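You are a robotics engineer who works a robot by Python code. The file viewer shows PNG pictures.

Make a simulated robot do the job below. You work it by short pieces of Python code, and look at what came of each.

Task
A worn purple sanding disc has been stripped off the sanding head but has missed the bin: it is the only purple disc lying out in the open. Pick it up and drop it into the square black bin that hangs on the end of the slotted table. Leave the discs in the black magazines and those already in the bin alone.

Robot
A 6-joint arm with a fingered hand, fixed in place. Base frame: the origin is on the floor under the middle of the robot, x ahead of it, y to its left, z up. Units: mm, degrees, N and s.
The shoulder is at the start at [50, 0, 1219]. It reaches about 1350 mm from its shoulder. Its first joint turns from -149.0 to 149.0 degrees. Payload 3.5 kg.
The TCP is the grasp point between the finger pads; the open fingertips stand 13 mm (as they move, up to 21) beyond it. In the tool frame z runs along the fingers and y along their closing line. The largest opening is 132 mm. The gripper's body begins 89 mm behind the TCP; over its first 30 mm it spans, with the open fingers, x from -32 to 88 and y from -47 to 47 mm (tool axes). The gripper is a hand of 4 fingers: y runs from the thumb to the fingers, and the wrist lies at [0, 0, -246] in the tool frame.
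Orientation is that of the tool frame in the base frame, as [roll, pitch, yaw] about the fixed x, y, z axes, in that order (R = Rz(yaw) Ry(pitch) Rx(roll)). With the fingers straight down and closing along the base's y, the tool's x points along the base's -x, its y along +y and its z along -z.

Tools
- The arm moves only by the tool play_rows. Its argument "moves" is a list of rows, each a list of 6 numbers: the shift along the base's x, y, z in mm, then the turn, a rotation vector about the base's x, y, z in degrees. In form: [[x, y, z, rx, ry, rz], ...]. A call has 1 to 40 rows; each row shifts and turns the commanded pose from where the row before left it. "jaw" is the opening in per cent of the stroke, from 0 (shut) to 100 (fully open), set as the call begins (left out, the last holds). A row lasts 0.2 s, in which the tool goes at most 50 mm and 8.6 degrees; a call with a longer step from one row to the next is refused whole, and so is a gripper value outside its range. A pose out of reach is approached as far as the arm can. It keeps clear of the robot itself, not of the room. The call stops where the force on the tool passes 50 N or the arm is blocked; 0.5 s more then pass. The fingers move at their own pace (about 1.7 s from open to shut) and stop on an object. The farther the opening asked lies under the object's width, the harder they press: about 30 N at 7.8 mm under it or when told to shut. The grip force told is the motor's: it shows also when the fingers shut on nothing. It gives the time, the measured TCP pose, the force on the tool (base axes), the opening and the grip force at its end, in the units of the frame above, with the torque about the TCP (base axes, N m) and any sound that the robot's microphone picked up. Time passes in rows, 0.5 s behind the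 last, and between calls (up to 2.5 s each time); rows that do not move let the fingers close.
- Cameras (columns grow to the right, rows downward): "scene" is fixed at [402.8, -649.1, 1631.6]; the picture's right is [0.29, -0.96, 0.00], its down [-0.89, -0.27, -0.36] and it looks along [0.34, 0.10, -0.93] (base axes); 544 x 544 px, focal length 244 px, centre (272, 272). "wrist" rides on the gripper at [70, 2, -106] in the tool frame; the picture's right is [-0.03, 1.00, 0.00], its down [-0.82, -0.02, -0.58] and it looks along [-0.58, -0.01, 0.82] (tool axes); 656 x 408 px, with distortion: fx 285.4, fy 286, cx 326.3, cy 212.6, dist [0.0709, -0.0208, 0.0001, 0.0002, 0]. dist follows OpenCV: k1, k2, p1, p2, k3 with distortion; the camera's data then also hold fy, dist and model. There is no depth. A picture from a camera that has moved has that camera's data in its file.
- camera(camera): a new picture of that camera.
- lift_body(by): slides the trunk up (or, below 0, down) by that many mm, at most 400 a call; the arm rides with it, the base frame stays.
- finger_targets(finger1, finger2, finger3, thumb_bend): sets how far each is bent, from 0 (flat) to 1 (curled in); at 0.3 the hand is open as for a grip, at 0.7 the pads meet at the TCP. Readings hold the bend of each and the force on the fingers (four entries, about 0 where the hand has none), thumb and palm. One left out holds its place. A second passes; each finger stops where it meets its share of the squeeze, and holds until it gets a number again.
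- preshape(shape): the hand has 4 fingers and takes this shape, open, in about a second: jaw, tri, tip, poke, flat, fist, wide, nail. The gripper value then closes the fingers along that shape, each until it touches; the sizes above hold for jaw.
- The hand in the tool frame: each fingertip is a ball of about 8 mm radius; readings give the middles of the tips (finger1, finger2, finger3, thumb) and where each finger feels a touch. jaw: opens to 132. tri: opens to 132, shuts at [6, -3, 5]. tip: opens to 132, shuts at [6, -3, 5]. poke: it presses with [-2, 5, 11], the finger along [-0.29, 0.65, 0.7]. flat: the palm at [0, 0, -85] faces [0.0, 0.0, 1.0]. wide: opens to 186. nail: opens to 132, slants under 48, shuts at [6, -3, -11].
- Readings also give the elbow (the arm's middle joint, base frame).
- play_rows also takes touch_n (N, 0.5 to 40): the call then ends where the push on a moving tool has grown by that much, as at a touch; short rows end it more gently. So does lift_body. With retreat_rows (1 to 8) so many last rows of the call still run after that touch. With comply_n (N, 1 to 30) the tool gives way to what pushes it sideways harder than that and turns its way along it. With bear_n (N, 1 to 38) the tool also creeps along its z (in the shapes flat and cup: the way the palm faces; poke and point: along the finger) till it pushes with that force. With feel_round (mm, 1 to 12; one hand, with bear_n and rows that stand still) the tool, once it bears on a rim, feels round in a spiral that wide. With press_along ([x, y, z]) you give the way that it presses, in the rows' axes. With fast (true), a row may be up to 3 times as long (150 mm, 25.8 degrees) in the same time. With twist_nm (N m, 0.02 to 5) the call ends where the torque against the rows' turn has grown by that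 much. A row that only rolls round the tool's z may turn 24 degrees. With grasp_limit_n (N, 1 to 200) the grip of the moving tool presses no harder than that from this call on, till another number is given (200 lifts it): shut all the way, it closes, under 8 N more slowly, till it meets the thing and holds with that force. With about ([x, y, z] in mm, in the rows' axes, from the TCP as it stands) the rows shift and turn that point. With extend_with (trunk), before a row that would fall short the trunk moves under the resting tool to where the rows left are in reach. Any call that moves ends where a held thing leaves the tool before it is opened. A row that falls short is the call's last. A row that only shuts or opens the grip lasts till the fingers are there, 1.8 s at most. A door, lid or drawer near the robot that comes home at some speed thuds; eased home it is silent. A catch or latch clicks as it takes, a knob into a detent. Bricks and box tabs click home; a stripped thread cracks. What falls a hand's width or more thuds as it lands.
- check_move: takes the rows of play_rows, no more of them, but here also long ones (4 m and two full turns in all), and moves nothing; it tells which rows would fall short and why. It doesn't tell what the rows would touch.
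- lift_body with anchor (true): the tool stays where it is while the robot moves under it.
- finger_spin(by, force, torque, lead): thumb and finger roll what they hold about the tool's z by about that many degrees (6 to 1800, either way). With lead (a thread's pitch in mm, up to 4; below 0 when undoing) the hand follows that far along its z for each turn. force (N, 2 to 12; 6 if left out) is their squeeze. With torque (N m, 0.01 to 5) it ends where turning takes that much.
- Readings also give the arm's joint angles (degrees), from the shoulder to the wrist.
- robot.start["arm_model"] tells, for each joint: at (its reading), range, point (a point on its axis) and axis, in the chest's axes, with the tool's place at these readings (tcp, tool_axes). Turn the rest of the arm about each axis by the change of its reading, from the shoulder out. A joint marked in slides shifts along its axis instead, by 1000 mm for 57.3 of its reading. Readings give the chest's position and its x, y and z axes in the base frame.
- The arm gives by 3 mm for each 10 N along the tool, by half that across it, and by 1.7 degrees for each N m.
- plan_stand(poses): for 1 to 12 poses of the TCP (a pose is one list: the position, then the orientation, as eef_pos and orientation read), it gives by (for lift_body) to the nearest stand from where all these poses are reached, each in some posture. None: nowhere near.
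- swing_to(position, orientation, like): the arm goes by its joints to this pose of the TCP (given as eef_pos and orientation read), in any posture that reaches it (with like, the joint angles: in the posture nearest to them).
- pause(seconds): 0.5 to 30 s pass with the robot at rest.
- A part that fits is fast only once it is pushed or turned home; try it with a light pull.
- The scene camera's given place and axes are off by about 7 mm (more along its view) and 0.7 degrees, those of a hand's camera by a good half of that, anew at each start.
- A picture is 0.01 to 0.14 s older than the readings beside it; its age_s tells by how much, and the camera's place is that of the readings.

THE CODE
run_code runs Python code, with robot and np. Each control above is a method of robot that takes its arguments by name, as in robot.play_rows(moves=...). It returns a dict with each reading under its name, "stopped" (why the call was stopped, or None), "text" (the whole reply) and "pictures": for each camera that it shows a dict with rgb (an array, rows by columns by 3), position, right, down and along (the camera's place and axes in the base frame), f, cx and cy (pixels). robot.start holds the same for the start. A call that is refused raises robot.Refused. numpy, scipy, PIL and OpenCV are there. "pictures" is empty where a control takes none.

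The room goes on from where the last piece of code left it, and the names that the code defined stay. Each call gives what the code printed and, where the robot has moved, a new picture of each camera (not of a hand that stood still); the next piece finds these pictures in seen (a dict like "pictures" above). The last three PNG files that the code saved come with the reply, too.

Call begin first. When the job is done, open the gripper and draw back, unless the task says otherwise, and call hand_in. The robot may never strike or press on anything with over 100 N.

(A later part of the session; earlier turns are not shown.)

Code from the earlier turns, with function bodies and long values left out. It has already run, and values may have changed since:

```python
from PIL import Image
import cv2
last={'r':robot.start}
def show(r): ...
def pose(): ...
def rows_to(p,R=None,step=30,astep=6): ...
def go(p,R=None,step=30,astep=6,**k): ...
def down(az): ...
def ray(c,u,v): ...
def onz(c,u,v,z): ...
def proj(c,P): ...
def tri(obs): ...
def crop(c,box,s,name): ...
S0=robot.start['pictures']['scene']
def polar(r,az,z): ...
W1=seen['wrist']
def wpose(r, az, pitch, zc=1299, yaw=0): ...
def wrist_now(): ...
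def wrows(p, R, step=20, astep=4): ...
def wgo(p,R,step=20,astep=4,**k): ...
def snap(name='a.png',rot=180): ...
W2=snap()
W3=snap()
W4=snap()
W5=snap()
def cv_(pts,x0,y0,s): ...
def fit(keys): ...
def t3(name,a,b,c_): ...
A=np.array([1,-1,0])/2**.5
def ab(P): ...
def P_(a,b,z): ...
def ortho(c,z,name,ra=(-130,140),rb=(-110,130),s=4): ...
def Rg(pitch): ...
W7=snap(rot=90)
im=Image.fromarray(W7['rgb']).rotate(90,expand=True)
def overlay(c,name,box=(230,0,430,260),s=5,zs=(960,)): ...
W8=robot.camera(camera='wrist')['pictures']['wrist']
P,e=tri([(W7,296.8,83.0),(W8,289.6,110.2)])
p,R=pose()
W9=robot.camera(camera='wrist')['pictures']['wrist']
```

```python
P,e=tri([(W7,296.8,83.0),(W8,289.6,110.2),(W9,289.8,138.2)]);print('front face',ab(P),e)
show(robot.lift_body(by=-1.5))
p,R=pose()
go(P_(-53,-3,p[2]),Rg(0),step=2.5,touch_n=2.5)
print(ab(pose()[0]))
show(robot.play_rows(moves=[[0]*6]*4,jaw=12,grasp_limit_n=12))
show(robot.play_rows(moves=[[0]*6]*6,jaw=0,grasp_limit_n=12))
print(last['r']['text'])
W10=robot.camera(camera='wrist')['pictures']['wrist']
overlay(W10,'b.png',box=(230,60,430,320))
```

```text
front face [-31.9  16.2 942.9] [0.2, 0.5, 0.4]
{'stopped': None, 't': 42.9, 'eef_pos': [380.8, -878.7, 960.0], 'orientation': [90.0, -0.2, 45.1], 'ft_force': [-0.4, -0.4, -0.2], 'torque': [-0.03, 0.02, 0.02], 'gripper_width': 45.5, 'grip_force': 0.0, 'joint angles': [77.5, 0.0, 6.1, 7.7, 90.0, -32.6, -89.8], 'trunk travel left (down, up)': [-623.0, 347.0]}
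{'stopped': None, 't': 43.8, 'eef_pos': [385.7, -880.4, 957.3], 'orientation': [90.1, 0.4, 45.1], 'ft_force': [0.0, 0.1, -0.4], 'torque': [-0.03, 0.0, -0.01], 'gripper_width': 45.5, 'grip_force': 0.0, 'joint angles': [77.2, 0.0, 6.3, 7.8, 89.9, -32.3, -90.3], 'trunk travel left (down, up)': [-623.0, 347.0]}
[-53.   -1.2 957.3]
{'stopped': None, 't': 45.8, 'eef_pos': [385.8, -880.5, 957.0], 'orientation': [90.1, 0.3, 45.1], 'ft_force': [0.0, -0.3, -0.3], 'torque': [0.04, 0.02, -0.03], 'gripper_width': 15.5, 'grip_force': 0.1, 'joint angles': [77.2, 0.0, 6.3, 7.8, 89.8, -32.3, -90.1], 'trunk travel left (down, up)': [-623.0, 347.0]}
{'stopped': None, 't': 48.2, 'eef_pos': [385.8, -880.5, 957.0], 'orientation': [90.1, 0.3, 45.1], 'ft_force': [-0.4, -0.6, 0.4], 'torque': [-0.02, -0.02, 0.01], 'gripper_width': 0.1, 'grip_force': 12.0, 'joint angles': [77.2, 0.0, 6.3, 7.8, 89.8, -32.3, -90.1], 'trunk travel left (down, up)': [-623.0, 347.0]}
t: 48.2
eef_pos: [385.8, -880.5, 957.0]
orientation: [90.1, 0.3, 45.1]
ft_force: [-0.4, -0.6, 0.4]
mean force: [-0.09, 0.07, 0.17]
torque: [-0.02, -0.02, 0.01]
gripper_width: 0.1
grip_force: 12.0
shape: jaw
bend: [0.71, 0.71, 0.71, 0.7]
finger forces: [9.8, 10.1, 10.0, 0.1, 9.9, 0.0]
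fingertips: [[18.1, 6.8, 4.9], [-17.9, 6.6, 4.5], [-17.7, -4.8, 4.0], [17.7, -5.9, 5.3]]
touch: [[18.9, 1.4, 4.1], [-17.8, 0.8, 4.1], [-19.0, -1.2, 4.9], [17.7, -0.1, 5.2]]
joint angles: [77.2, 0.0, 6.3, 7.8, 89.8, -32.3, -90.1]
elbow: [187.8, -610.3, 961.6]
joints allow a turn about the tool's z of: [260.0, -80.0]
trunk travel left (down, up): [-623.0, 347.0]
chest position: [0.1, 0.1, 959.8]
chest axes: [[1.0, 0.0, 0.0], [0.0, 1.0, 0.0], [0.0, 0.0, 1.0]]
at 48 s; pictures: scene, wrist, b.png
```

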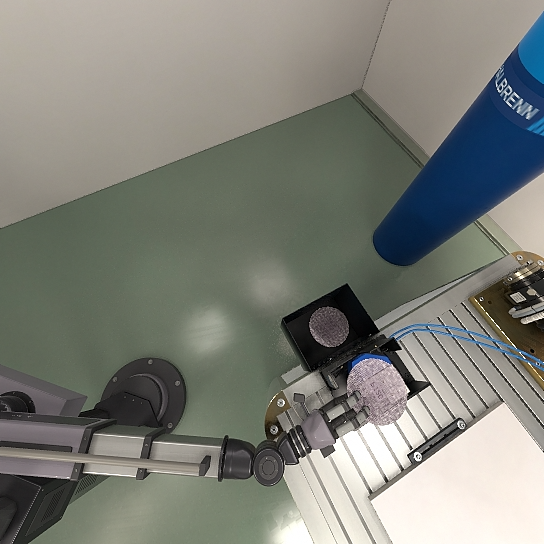

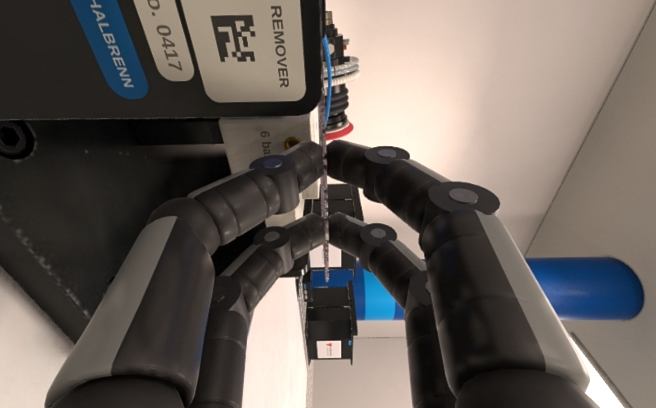

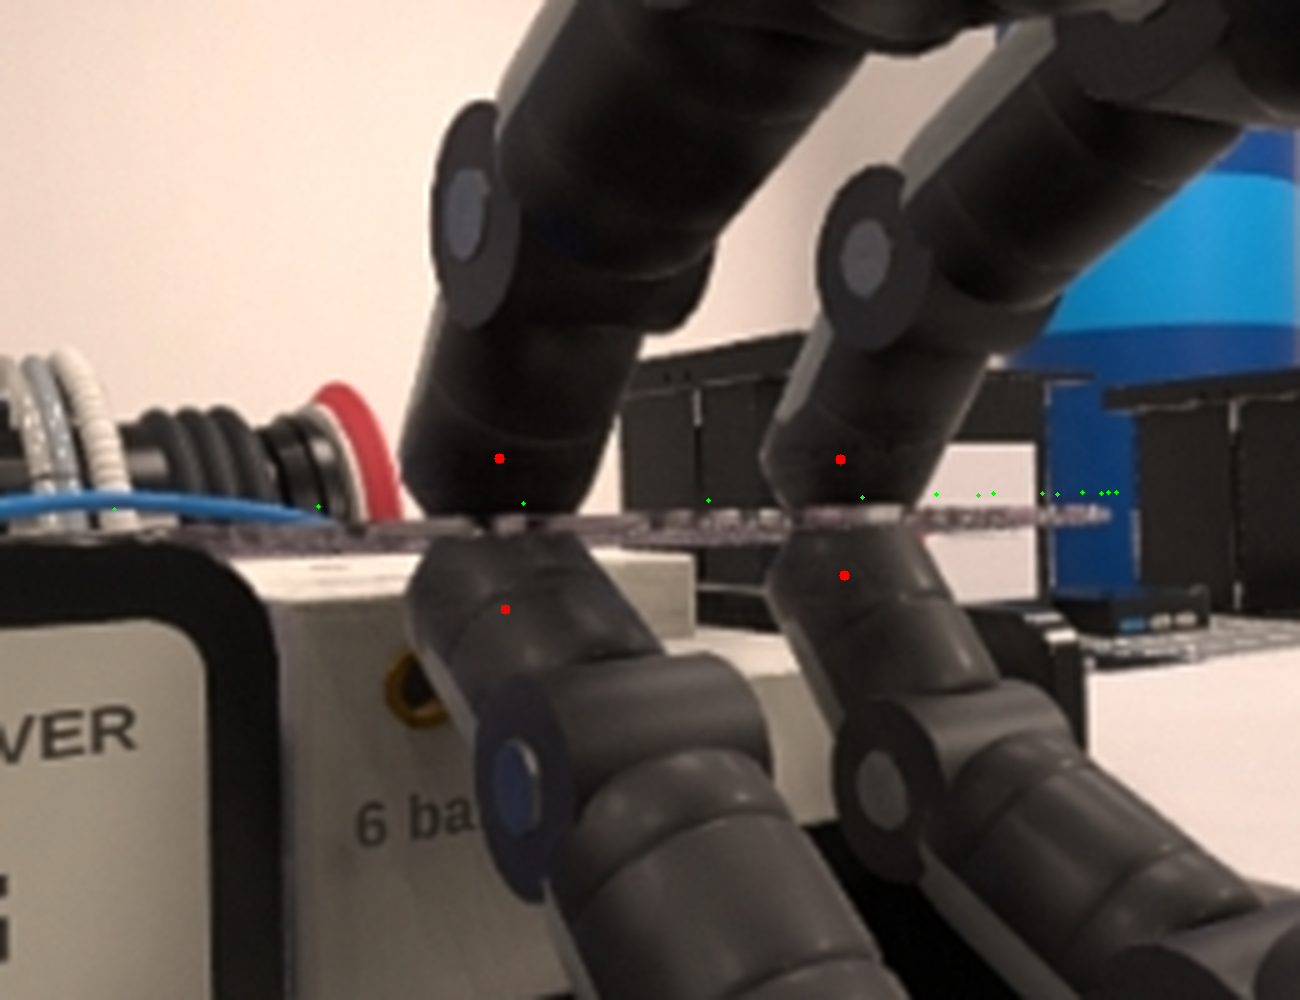

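```python
show(robot.lift_body(by=40,touch_n=6))
show(robot.lift_body(by=100))
print(last['r']['text'])
W11=snap(rot=0)
S2=robot.camera(camera='scene')['pictures']['scene']
crop(S2,(260,260,500,500),4,'b.png')
```

```text
{'stopped': None, 't': 51.2, 'eef_pos': [386.4, -881.3, 998.3], 'orientation': [89.9, 0.2, 45.1], 'ft_force': [-0.3, 0.2, -0.3], 'torque': [0.04, -0.02, 0.01], 'gripper_width': 0.1, 'grip_force': 11.7, 'joint angles': [77.2, 0.0, 6.3, 7.8, 90.3, -32.3, -90.6], 'trunk travel left (down, up)': [-663.0, 307.0]}
{'stopped': None, 't': 52.9, 'eef_pos': [386.5, -881.1, 1099.5], 'orientation': [90.0, 0.3, 45.1], 'ft_force': [0.3, 0.3, -0.1], 'torque': [-0.01, 0.0, -0.03], 'gripper_width': 0.1, 'grip_force': 12.2, 'joint angles': [77.2, 0.0, 6.3, 7.8, 90.1, -32.3, -90.4], 'trunk travel left (down, up)': [-763.0, 207.0]}
t: 52.9
eef_pos: [386.5, -881.1, 1099.5]
orientation: [90.0, 0.3, 45.1]
ft_force: [0.3, 0.3, -0.1]
torque: [-0.01, 0.0, -0.03]
gripper_width: 0.1
grip_force: 12.2
shape: jaw
bend: [0.71, 0.71, 0.71, 0.7]
finger forces: [9.7, 10.0, 9.9, 0.1, 9.9, 0.0]
fingertips: [[18.1, 6.8, 4.9], [-17.9, 6.6, 4.5], [-17.7, -4.8, 4.0], [17.9, -4.9, 3.9]]
touch: [[18.7, 0.7, 3.4], [-17.8, 0.7, 4.0], [-19.1, -0.9, 5.0], [17.6, 0.2, 4.6]]
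joint angles: [77.2, 0.0, 6.3, 7.8, 90.1, -32.3, -90.4]
elbow: [186.1, -607.1, 1096.6]
trunk travel left (down, up): [-763.0, 207.0]
chest position: [0.8, -0.2, 1098.3]
chest axes: [[1.0, 0.0, 0.0], [0.0, 1.0, 0.0], [0.0, 0.0, 1.0]]
at 53 s; pictures: scene, wrist, a.png, b.png
```

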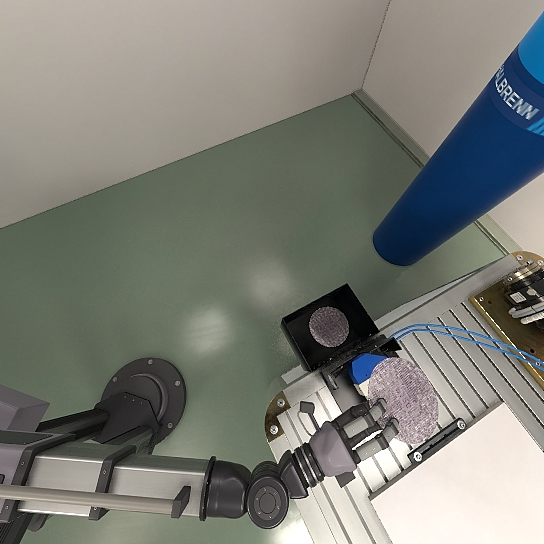

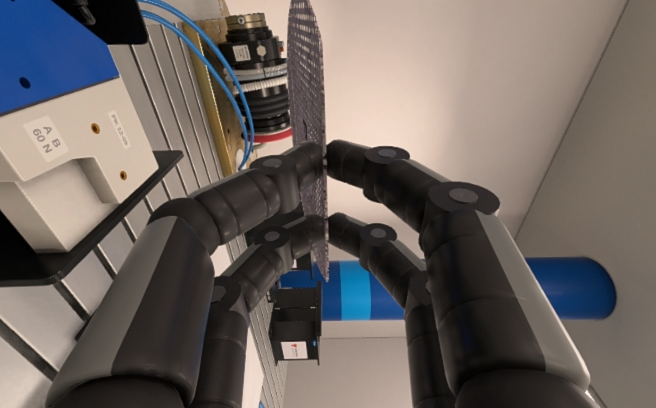

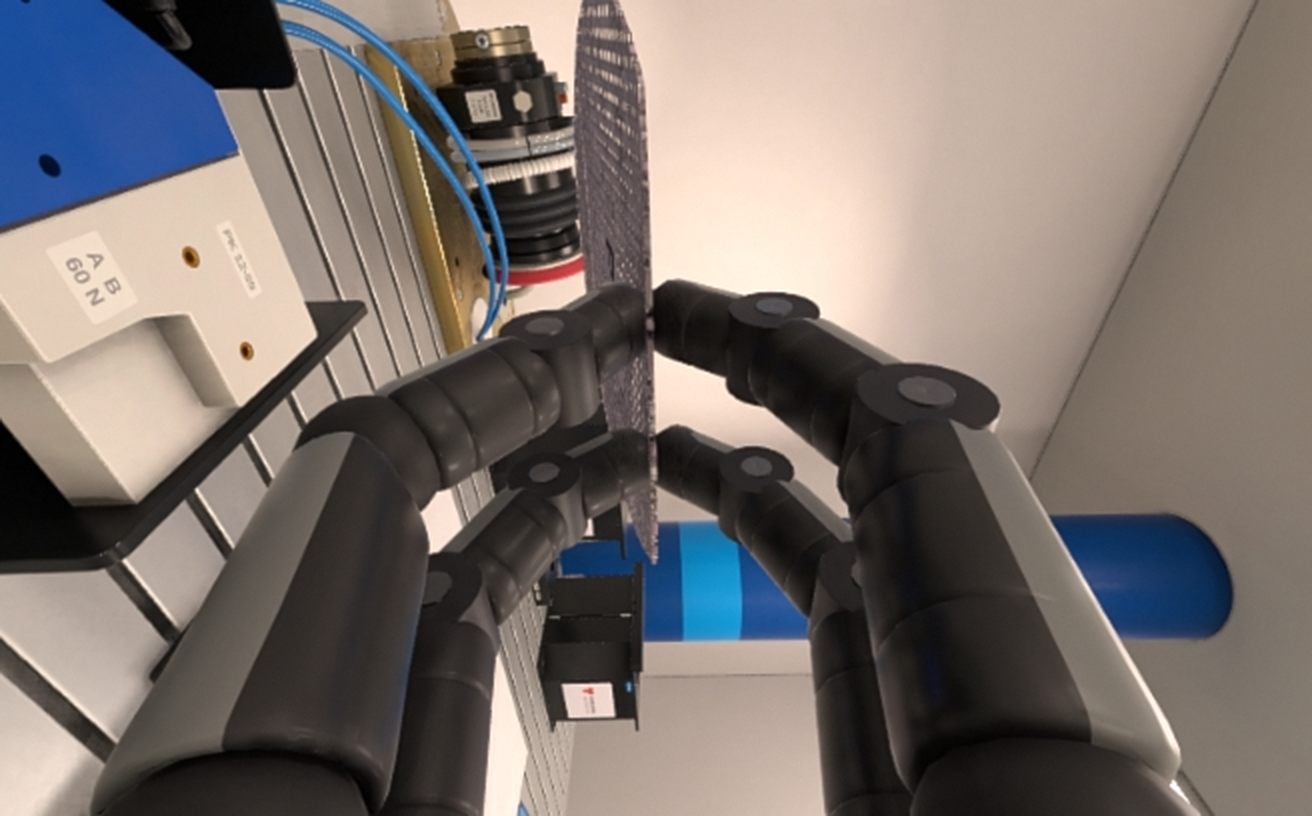

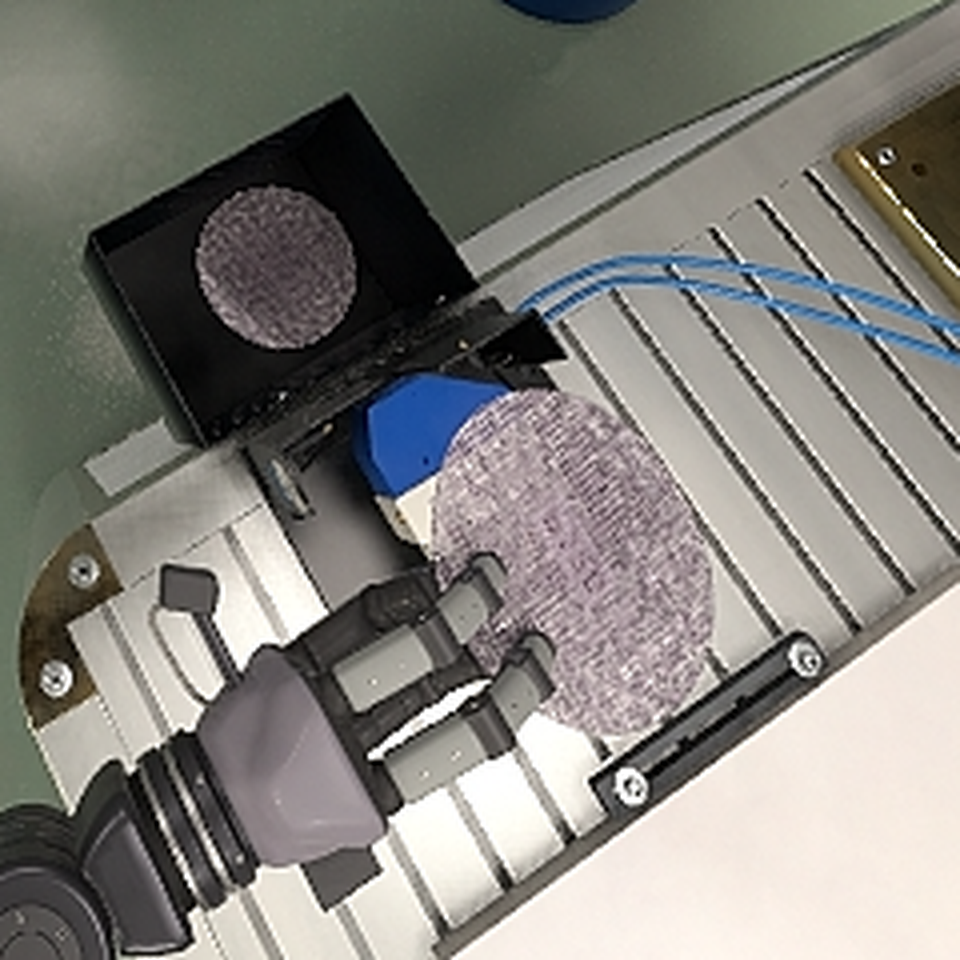

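```python
for n,o in (('outer near',[(W1,426,251),(W2,528.5,36)]),('inner near',[(W1,307,279),(W2,346,101)]),('inner far',[(W1,352,361),(W2,389,204),(W3,404,193),(W4,418,199),(W5,438,213)]),('outer far',[(W1,446,345),(W5,604,163),(S0,347,283.5)])):
    P,e=tri(o);print(n,ab(P),e)
P,e=tri([(S0,329,327),(W4,447,60),(W5,459,76)]);print('disc in bin',ab(P),e)
show(robot.lift_body(by=140))
zw=wrist_now()[2]
p1=P_(-53,190,zw)
print(robot.check_move(moves=wrows(p1,Rg(0),step=12))['text'])
```

```text
outer near [-105.9  272.9  870.5] [0.3, 0.3]
inner near [-104.3   98.8  868.8] [0.6, 0.6]
inner far [130.3  99.9 871.1] [1.6, 0.7, 1.2, 1.3, 3.2]
outer far [132.8 276.8 868.5] [2.4, 2.3, 3.6]
disc in bin [ 52.2 194.6 679.6] [2.6, 1.0, 2.5]
{'stopped': None, 't': 55.0, 'eef_pos': [385.0, -881.3, 1237.4], 'orientation': [89.7, 0.3, 45.1], 'ft_force': [0.8, 0.0, 0.4], 'torque': [-0.02, -0.02, 0.02], 'gripper_width': 0.1, 'grip_force': 12.1, 'joint angles': [77.2, 0.0, 6.3, 7.8, 90.5, -32.3, -90.7], 'trunk travel left (down, up)': [-903.0, 67.0]}
every row is in reach
fingertips at the last pose, as now bent (base frame): [[536.0, -735.0, 1243.0], [511.0, -760.0, 1243.0], [511.0, -760.0, 1231.0], [537.0, -736.0, 1232.0]]
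at 55 s; pictures: scene, wrist
```

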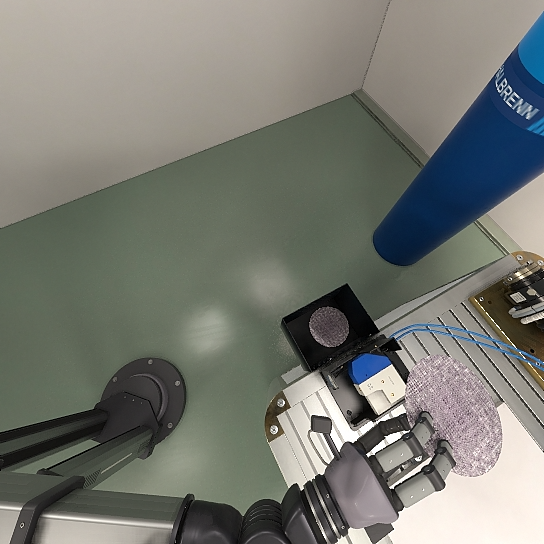

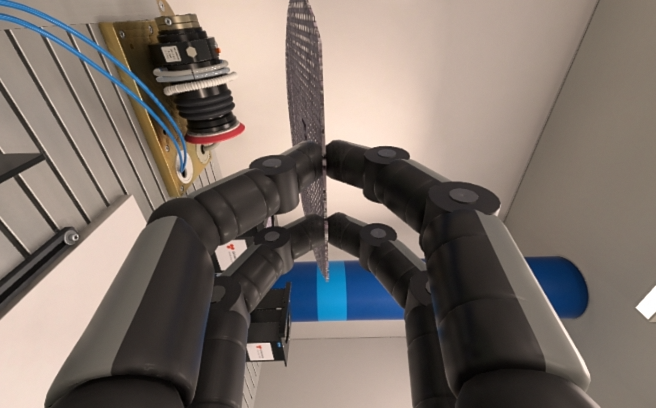

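```python
wgo(P_(-53,188,zw),Rg(0),step=12)
p2=P_(10,188,wrist_now()[2]-246.4*np.sin(np.radians(50)))
print(robot.check_move(moves=wrows(p2,Rg(50),step=10,astep=2.5))['text'])
wgo(p2,Rg(50),step=10,astep=2.5)
print(ab(pose()[0]))
W12=snap(rot=0)
```

```text
{'stopped': None, 't': 58.8, 'eef_pos': [519.6, -748.1, 1237.3], 'orientation': [90.4, 0.1, 44.9], 'ft_force': [-0.2, -0.1, 0.1], 'torque': [-0.02, 0.01, 0.0], 'gripper_width': 0.1, 'grip_force': 11.4, 'joint angles': [62.7, 0.0, 4.0, 5.4, 88.8, -17.7, -89.0], 'trunk travel left (down, up)': [-903.0, 67.0]}
every row is in reach
fingertips at the last pose, as now bent (base frame): [[582.0, -782.0, 1052.0], [556.0, -807.0, 1051.0], [549.0, -801.0, 1043.0], [575.0, -776.0, 1044.0]]
{'stopped': None, 't': 63.1, 'eef_pos': [563.3, -790.2, 1049.6], 'orientation': [139.9, -0.2, 44.7], 'ft_force': [1.0, 0.2, 0.3], 'torque': [-0.01, -0.01, -0.02], 'gripper_width': 0.1, 'grip_force': 11.4, 'joint angles': [59.3, 0.0, 8.1, 9.5, 11.6, -51.3, -18.0], 'trunk travel left (down, up)': [-903.0, 67.0]}
[   8.8  188.2 1049.6]
at 63 s; pictures: scene, wrist, a.png
```

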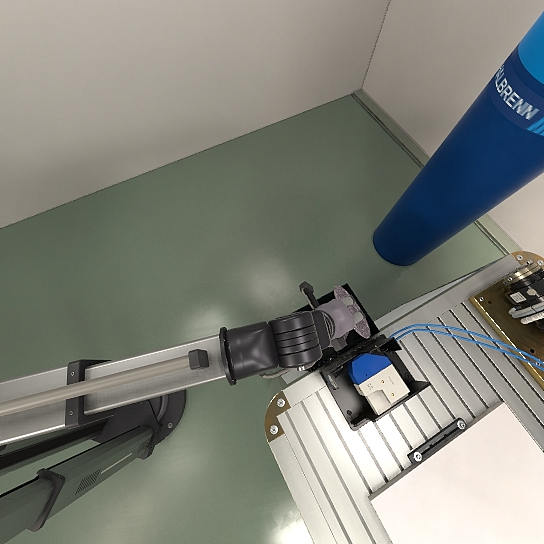

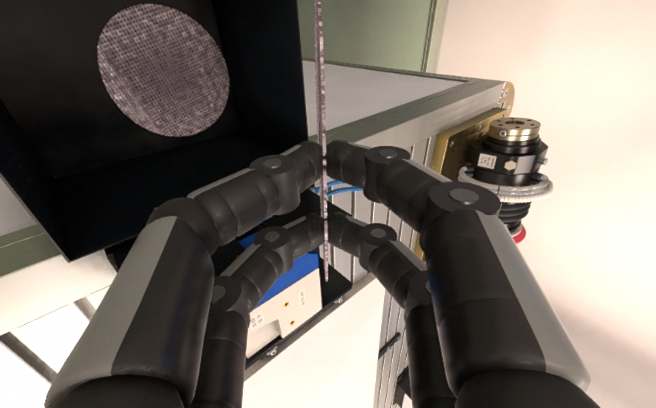

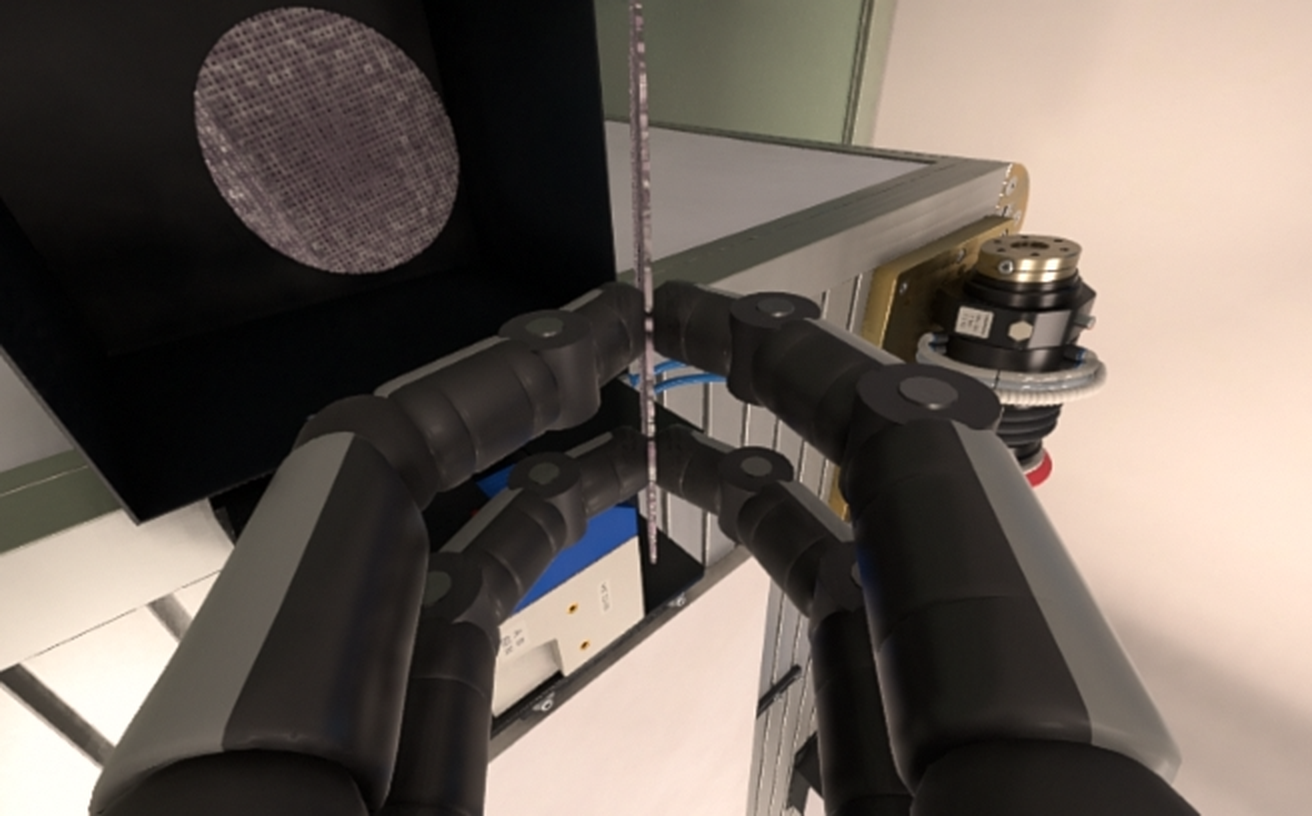

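```python
print('inner near',ab(onz(W12,69,261,870)),'far rim',ab(onz(W12,299,10,870)),ab(onz(W12,307,135,870)))
show(robot.lift_body(by=-125,touch_n=3))
print(ab(pose()[0]))
W13=snap(rot=0)
S3=robot.camera(camera='scene')['pictures']['scene']
crop(S3,(240,250,440,450),5,'b.png')
```

```text
inner near [-107.6   97.   870. ] far rim [132.6 254.  870. ] [131.1 139.3 870. ]
{'stopped': None, 't': 71.5, 'eef_pos': [564.0, -789.5, 925.9], 'orientation': [139.6, -0.2, 44.7], 'ft_force': [-0.7, -0.2, -0.1], 'torque': [0.02, 0.0, -0.04], 'gripper_width': 0.1, 'grip_force': 12.3, 'joint angles': [59.3, 0.0, 8.1, 9.4, 11.7, -51.2, -18.1], 'trunk travel left (down, up)': [-778.0, 192.0]}
[  8.8 189.2 925.9]
at 72 s; pictures: scene, wrist, a.png, b.png
```

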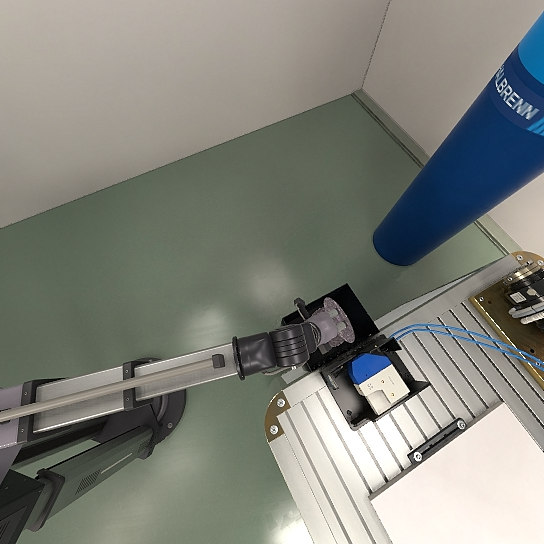

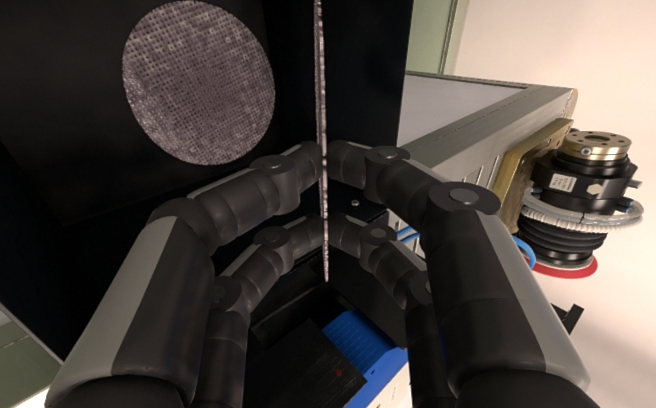

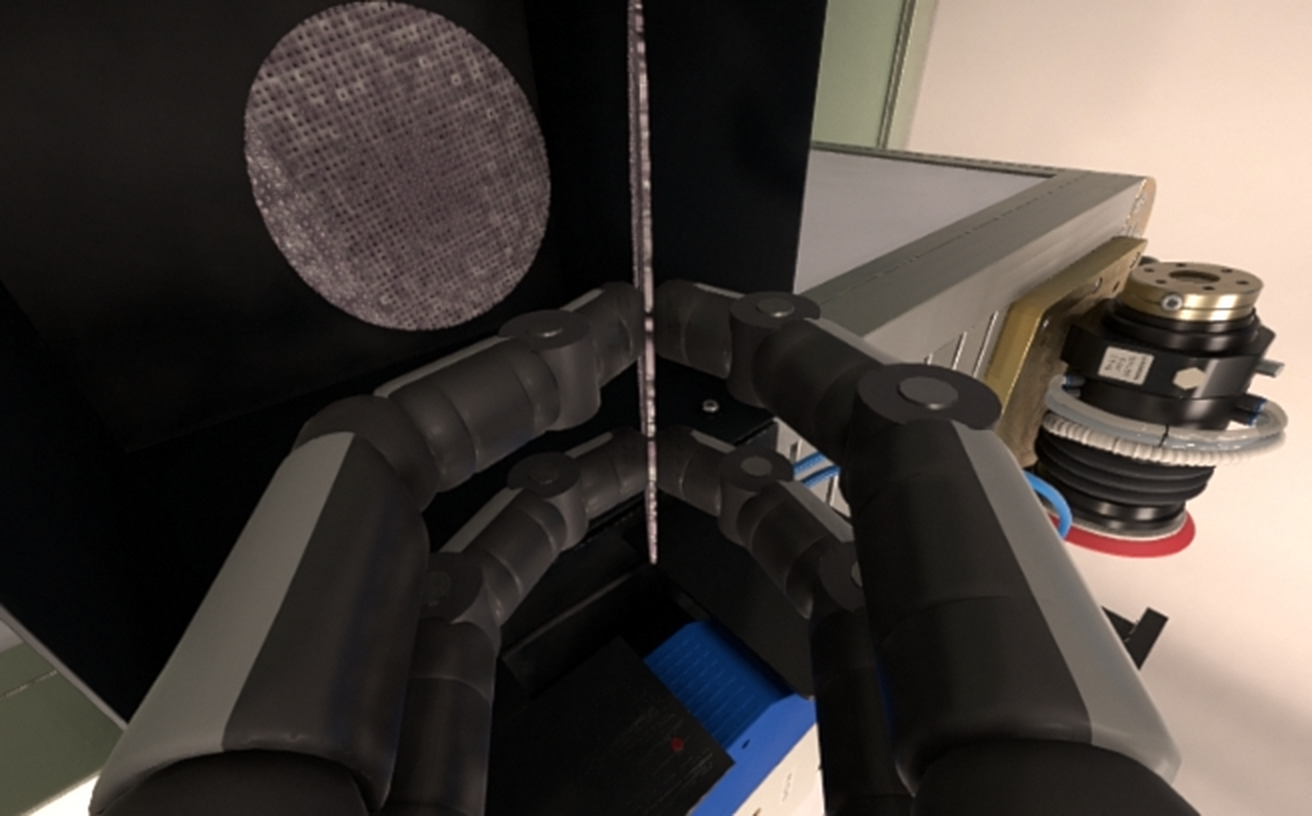

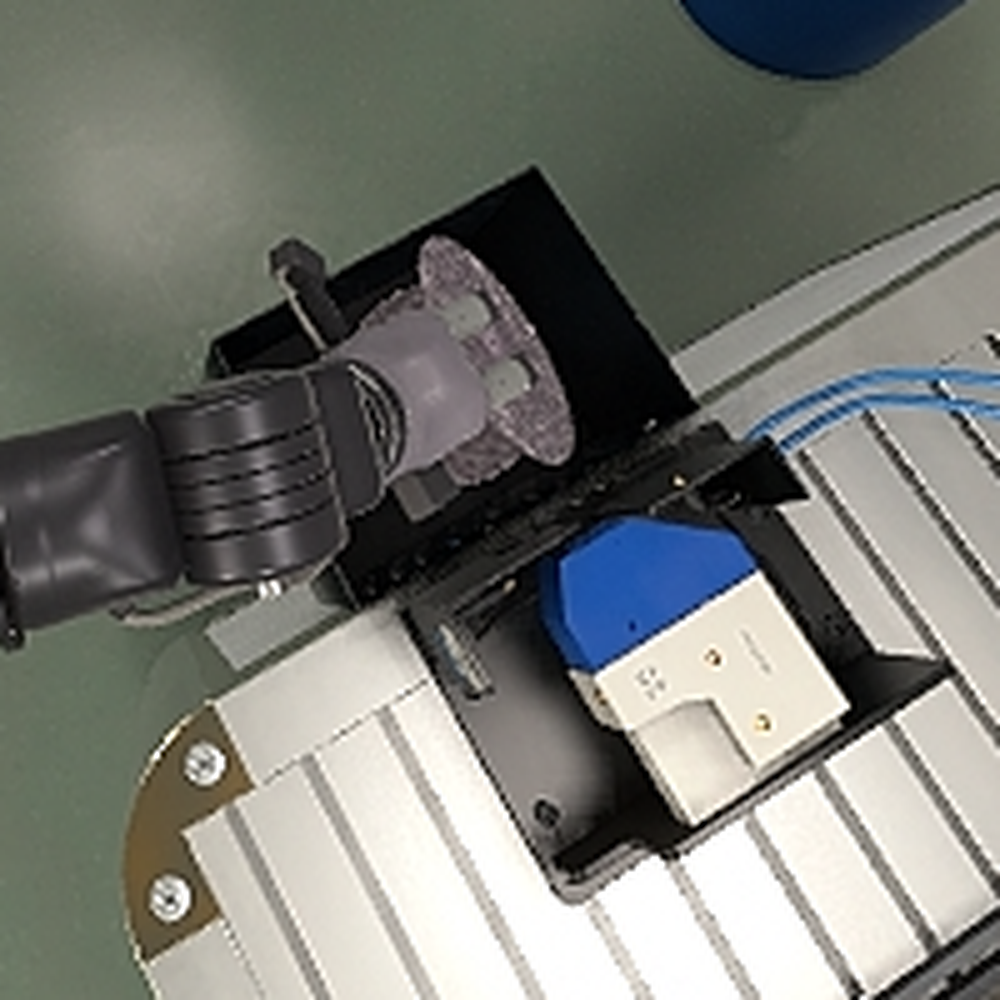

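```python
r=show(robot.lift_body(by=-80,touch_n=3))
print(ab(pose()[0]))
if not r['stopped']:
    r=show(robot.play_rows(moves=[[0]*6]*8,jaw=22))
    print(r['text'])
W14=snap(rot=0)
```

```text
{'stopped': None, 't': 77.0, 'eef_pos': [562.2, -790.1, 845.4], 'orientation': [139.6, -0.2, 44.7], 'ft_force': [0.2, 0.2, 0.1], 'torque': [0.0, 0.0, 0.0], 'gripper_width': 0.1, 'grip_force': 12.2, 'joint angles': [59.3, 0.0, 8.1, 9.4, 11.7, -51.2, -18.1], 'trunk travel left (down, up)': [-698.0, 272.0]}
[  8.  187.5 845.4]
{'stopped': None, 't': 79.8, 'eef_pos': [562.2, -790.1, 845.4], 'orientation': [139.6, -0.2, 44.7], 'ft_force': [-0.9, 0.6, 0.9], 'torque': [-0.03, 0.01, 0.0], 'gripper_width': 27.6, 'grip_force': 0.1, 'joint angles': [59.3, 0.0, 8.1, 9.4, 11.7, -51.2, -18.1], 'trunk travel left (down, up)': [-698.0, 272.0]}
t: 79.8
eef_pos: [562.2, -790.1, 845.4]
orientation: [139.6, -0.2, 44.7]
ft_force: [-0.9, 0.6, 0.9]
mean force: [-0.01, 0.0, -0.02]
torque: [-0.03, 0.01, 0.0]
gripper_width: 27.6
grip_force: 0.1
shape: jaw
bend: [0.61, 0.61, 0.61, 0.62]
finger forces: [0.1, 0.0, 0.0, 0.0, 0.0, 0.0]
fingertips: [[17.7, 21.7, 5.4], [-17.7, 22.0, 4.8], [-19.0, -22.2, 5.0], [18.3, -21.5, 4.2]]
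joint angles: [59.3, 0.0, 8.1, 9.4, 11.7, -51.2, -18.1]
elbow: [399.2, -588.9, 1033.6]
joints allow a turn about the tool's z of: [190.0, -150.0]
trunk travel left (down, up): [-698.0, 272.0]
chest position: [-0.4, -0.2, 1033.0]
chest axes: [[1.0, 0.0, 0.0], [0.0, 1.0, 0.0], [0.0, 0.0, 1.0]]
at 80 s; pictures: scene, wrist, a.png
```

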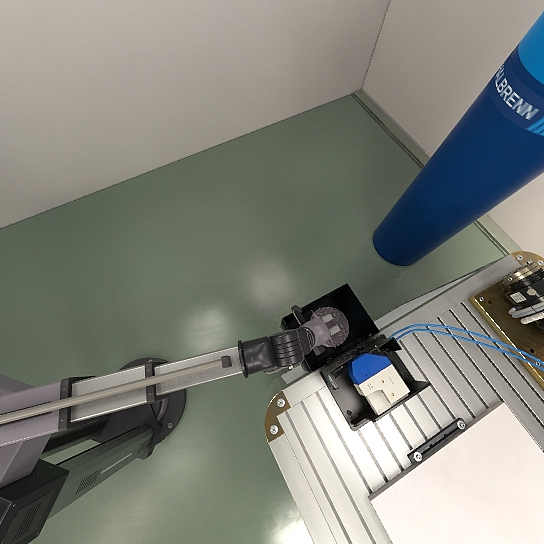

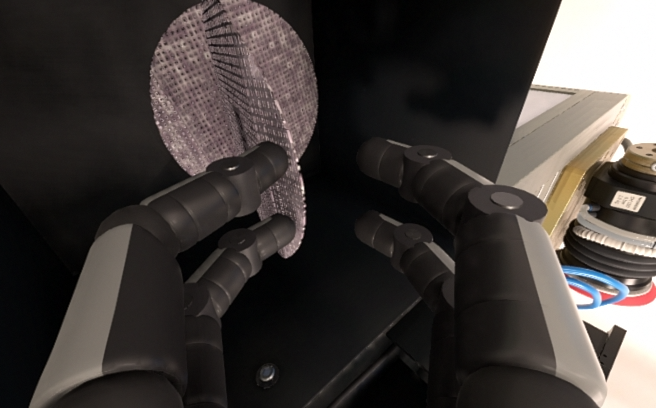

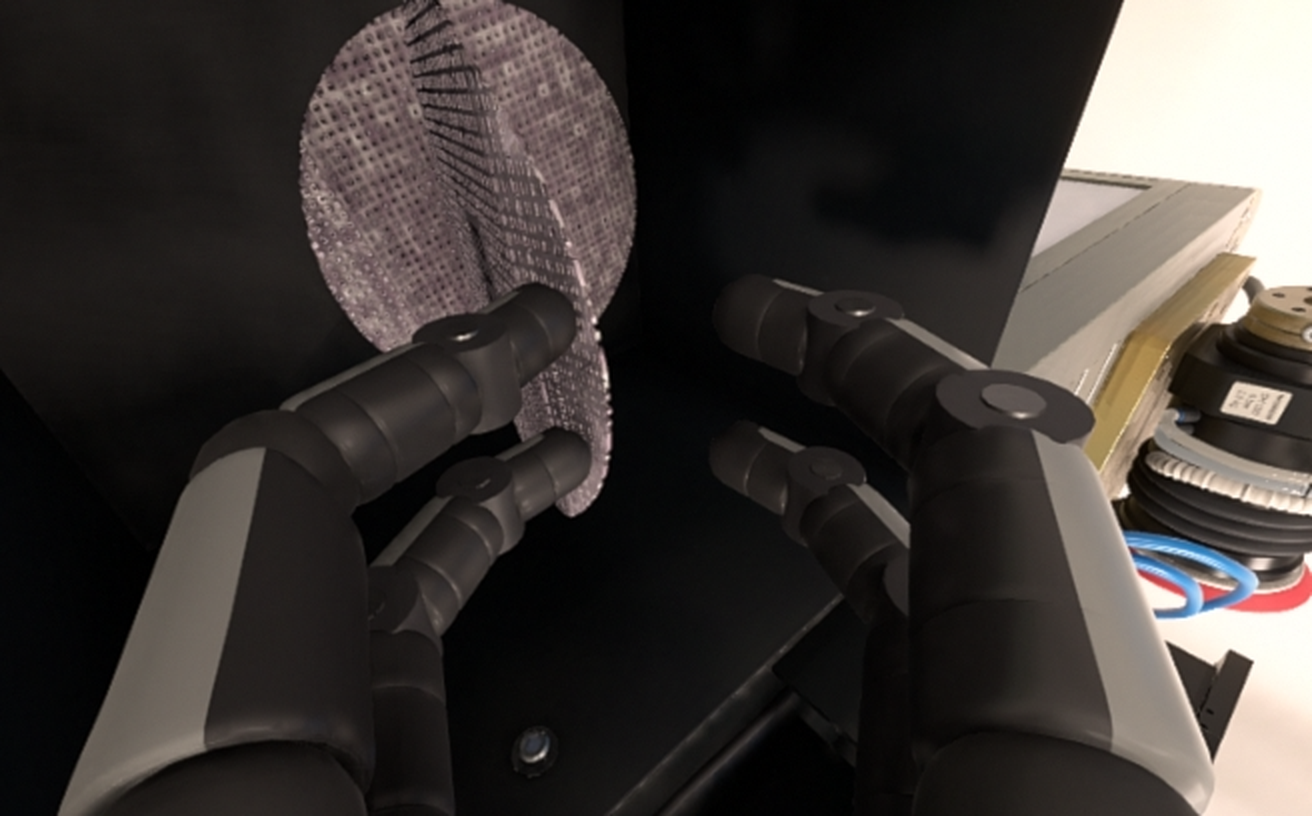

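```python
r=show(robot.lift_body(by=50,touch_n=4))
show(robot.pause(seconds=1.5))
W15=snap(rot=0)
```

```text
{'stopped': None, 't': 83.5, 'eef_pos': [562.9, -789.3, 893.9], 'orientation': [139.6, -0.2, 44.7], 'ft_force': [-0.1, 0.6, -0.8], 'torque': [0.03, 0.0, 0.0], 'gripper_width': 27.6, 'grip_force': 0.0, 'joint angles': [59.3, 0.0, 8.1, 9.4, 11.7, -51.2, -18.1], 'trunk travel left (down, up)': [-748.0, 222.0]}
{'stopped': None, 't': 85.0, 'eef_pos': [562.9, -789.3, 893.9], 'orientation': [139.6, -0.2, 44.7], 'ft_force': [0.3, -1.1, 0.0], 'torque': [-0.01, 0.01, 0.0], 'gripper_width': 27.6, 'grip_force': 0.0, 'joint angles': [59.3, 0.0, 8.1, 9.4, 11.7, -51.2, -18.1], 'trunk travel left (down, up)': [-748.0, 222.0]}
at 85 s; pictures: scene, wrist, a.png
```

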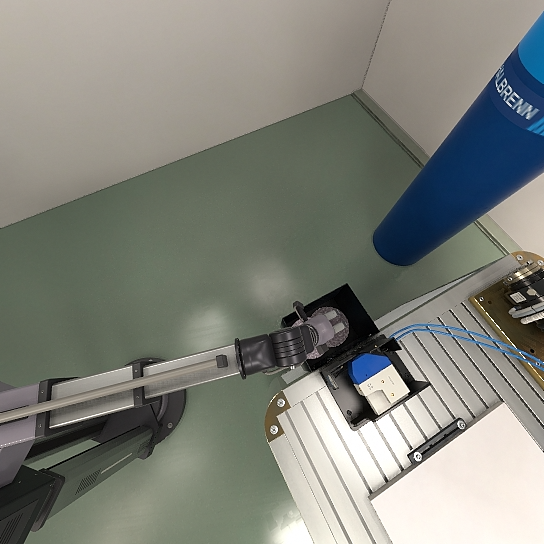

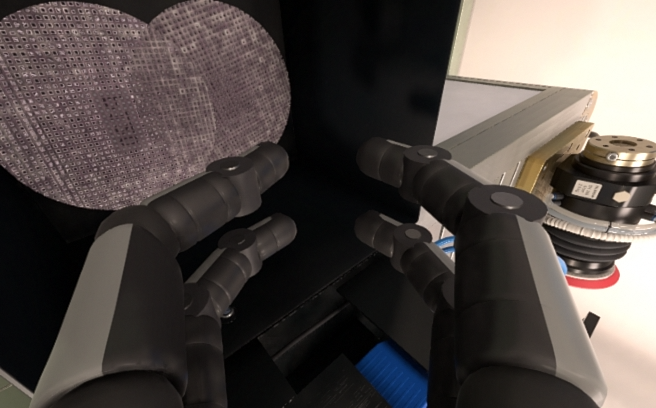

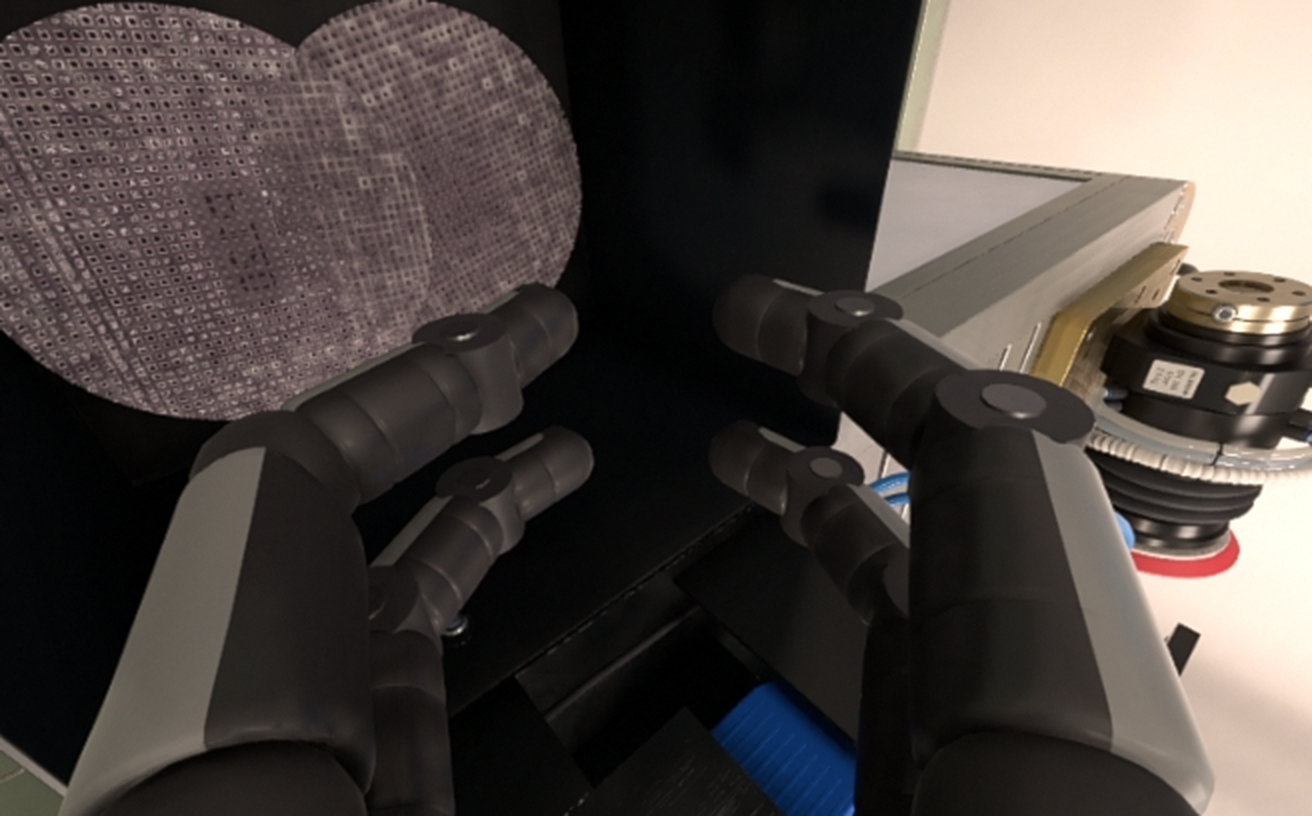

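```python
show(robot.lift_body(by=200))
W16=snap('a.png',rot=0)
p,R=pose()
wgo(p-200*A,R,step=15,jaw=100)
show(robot.pause(seconds=2))
S4=robot.camera(camera='scene')['pictures']['scene']
crop(S4,(260,260,460,460),5,'b.png')
```

```text
{'stopped': None, 't': 87.7, 'eef_pos': [562.2, -789.8, 1095.3], 'orientation': [139.7, -0.2, 44.7], 'ft_force': [0.4, 0.8, -0.8], 'torque': [0.03, 0.0, -0.01], 'gripper_width': 27.7, 'grip_force': 0.1, 'joint angles': [59.4, 0.0, 8.2, 9.4, 11.7, -51.2, -18.1], 'trunk travel left (down, up)': [-948.0, 22.0]}
{'stopped': None, 't': 90.9, 'eef_pos': [422.5, -648.3, 1094.3], 'orientation': [139.6, -0.2, 44.7], 'ft_force': [-0.4, -0.6, 0.3], 'torque': [-0.02, 0.01, -0.01], 'gripper_width': 131.5, 'grip_force': 0.0, 'joint angles': [64.2, 0.0, 2.7, 3.9, 15.5, -52.2, -24.1], 'trunk travel left (down, up)': [-948.0, 22.0]}
{'stopped': None, 't': 92.9, 'eef_pos': [422.7, -648.8, 1094.1], 'orientation': [139.7, -0.2, 44.5], 'ft_force': [-0.8, -0.7, 0.7], 'torque': [0.0, -0.01, 0.0], 'gripper_width': 131.5, 'grip_force': 0.0, 'joint angles': [64.2, 0.0, 2.7, 3.9, 15.4, -52.3, -24.0], 'trunk travel left (down, up)': [-948.0, 22.0]}
at 93 s; pictures: scene, wrist, a.png, b.png
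```

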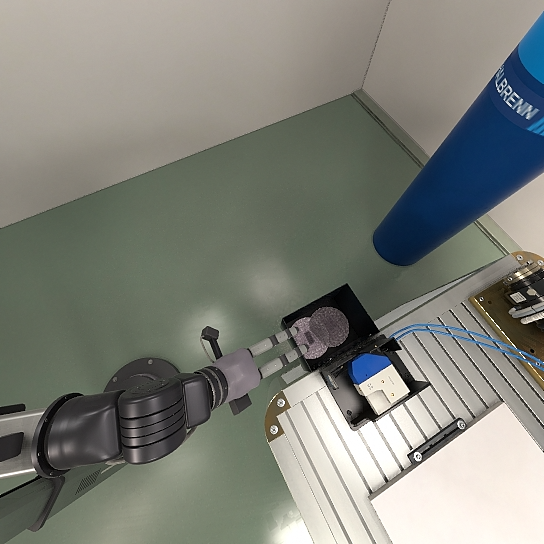

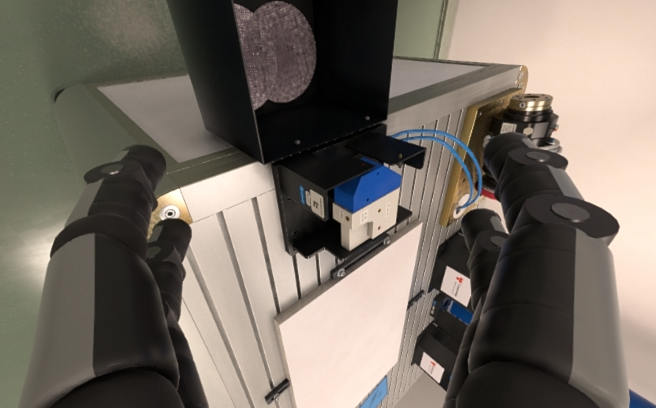

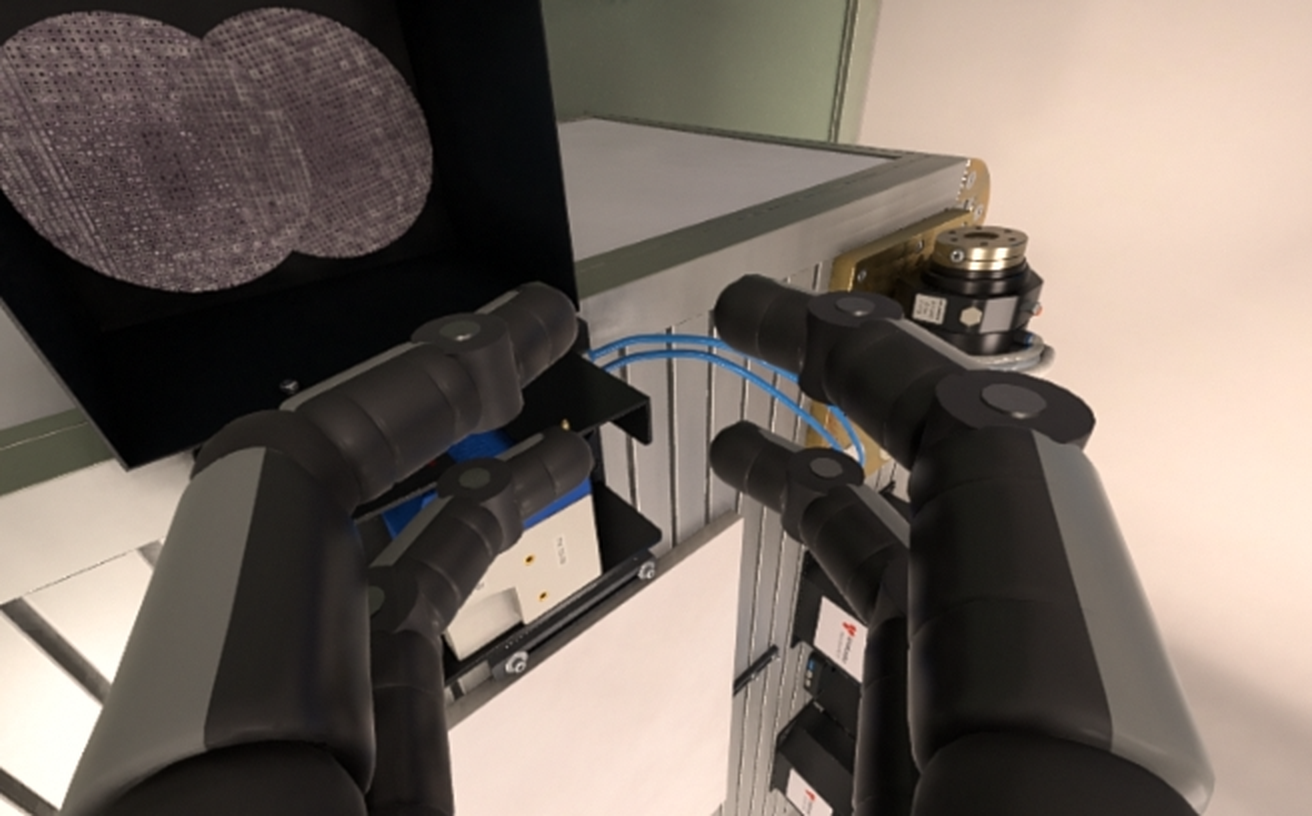

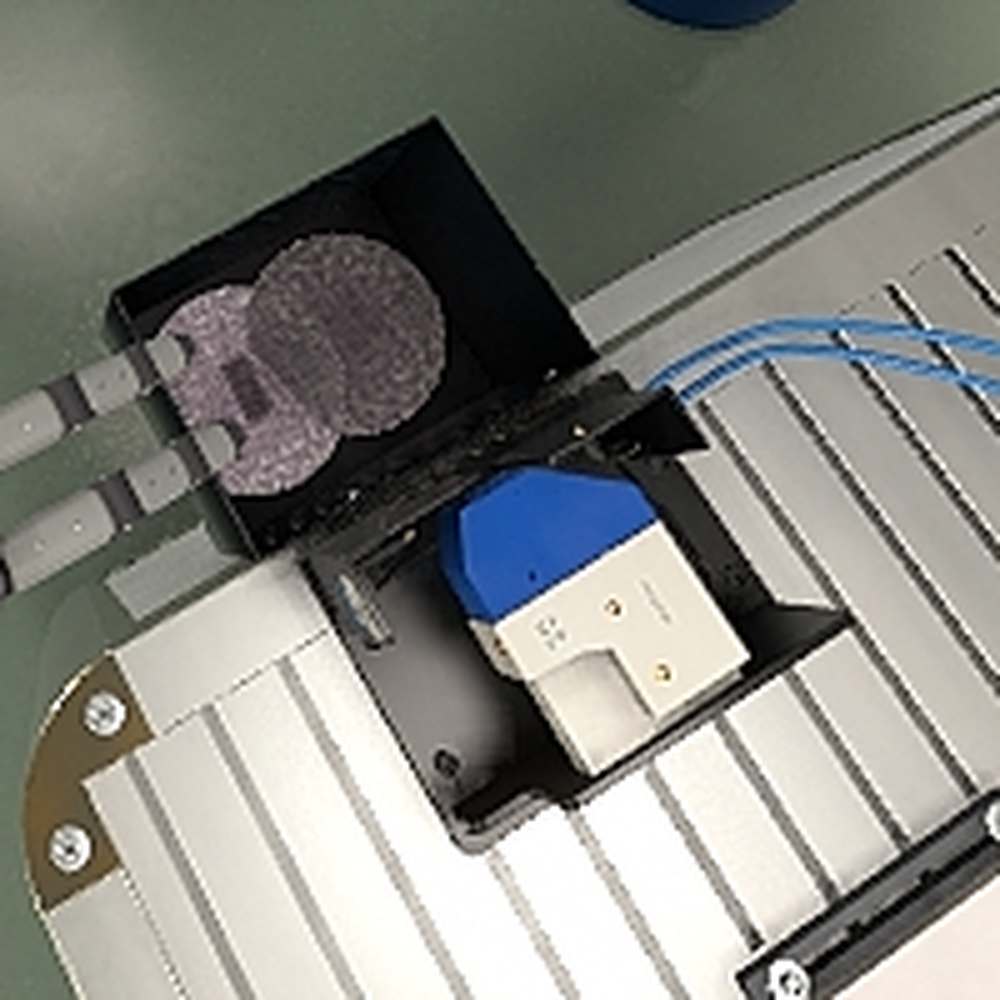

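Request:
hand_in()

```text
Handed in.
```

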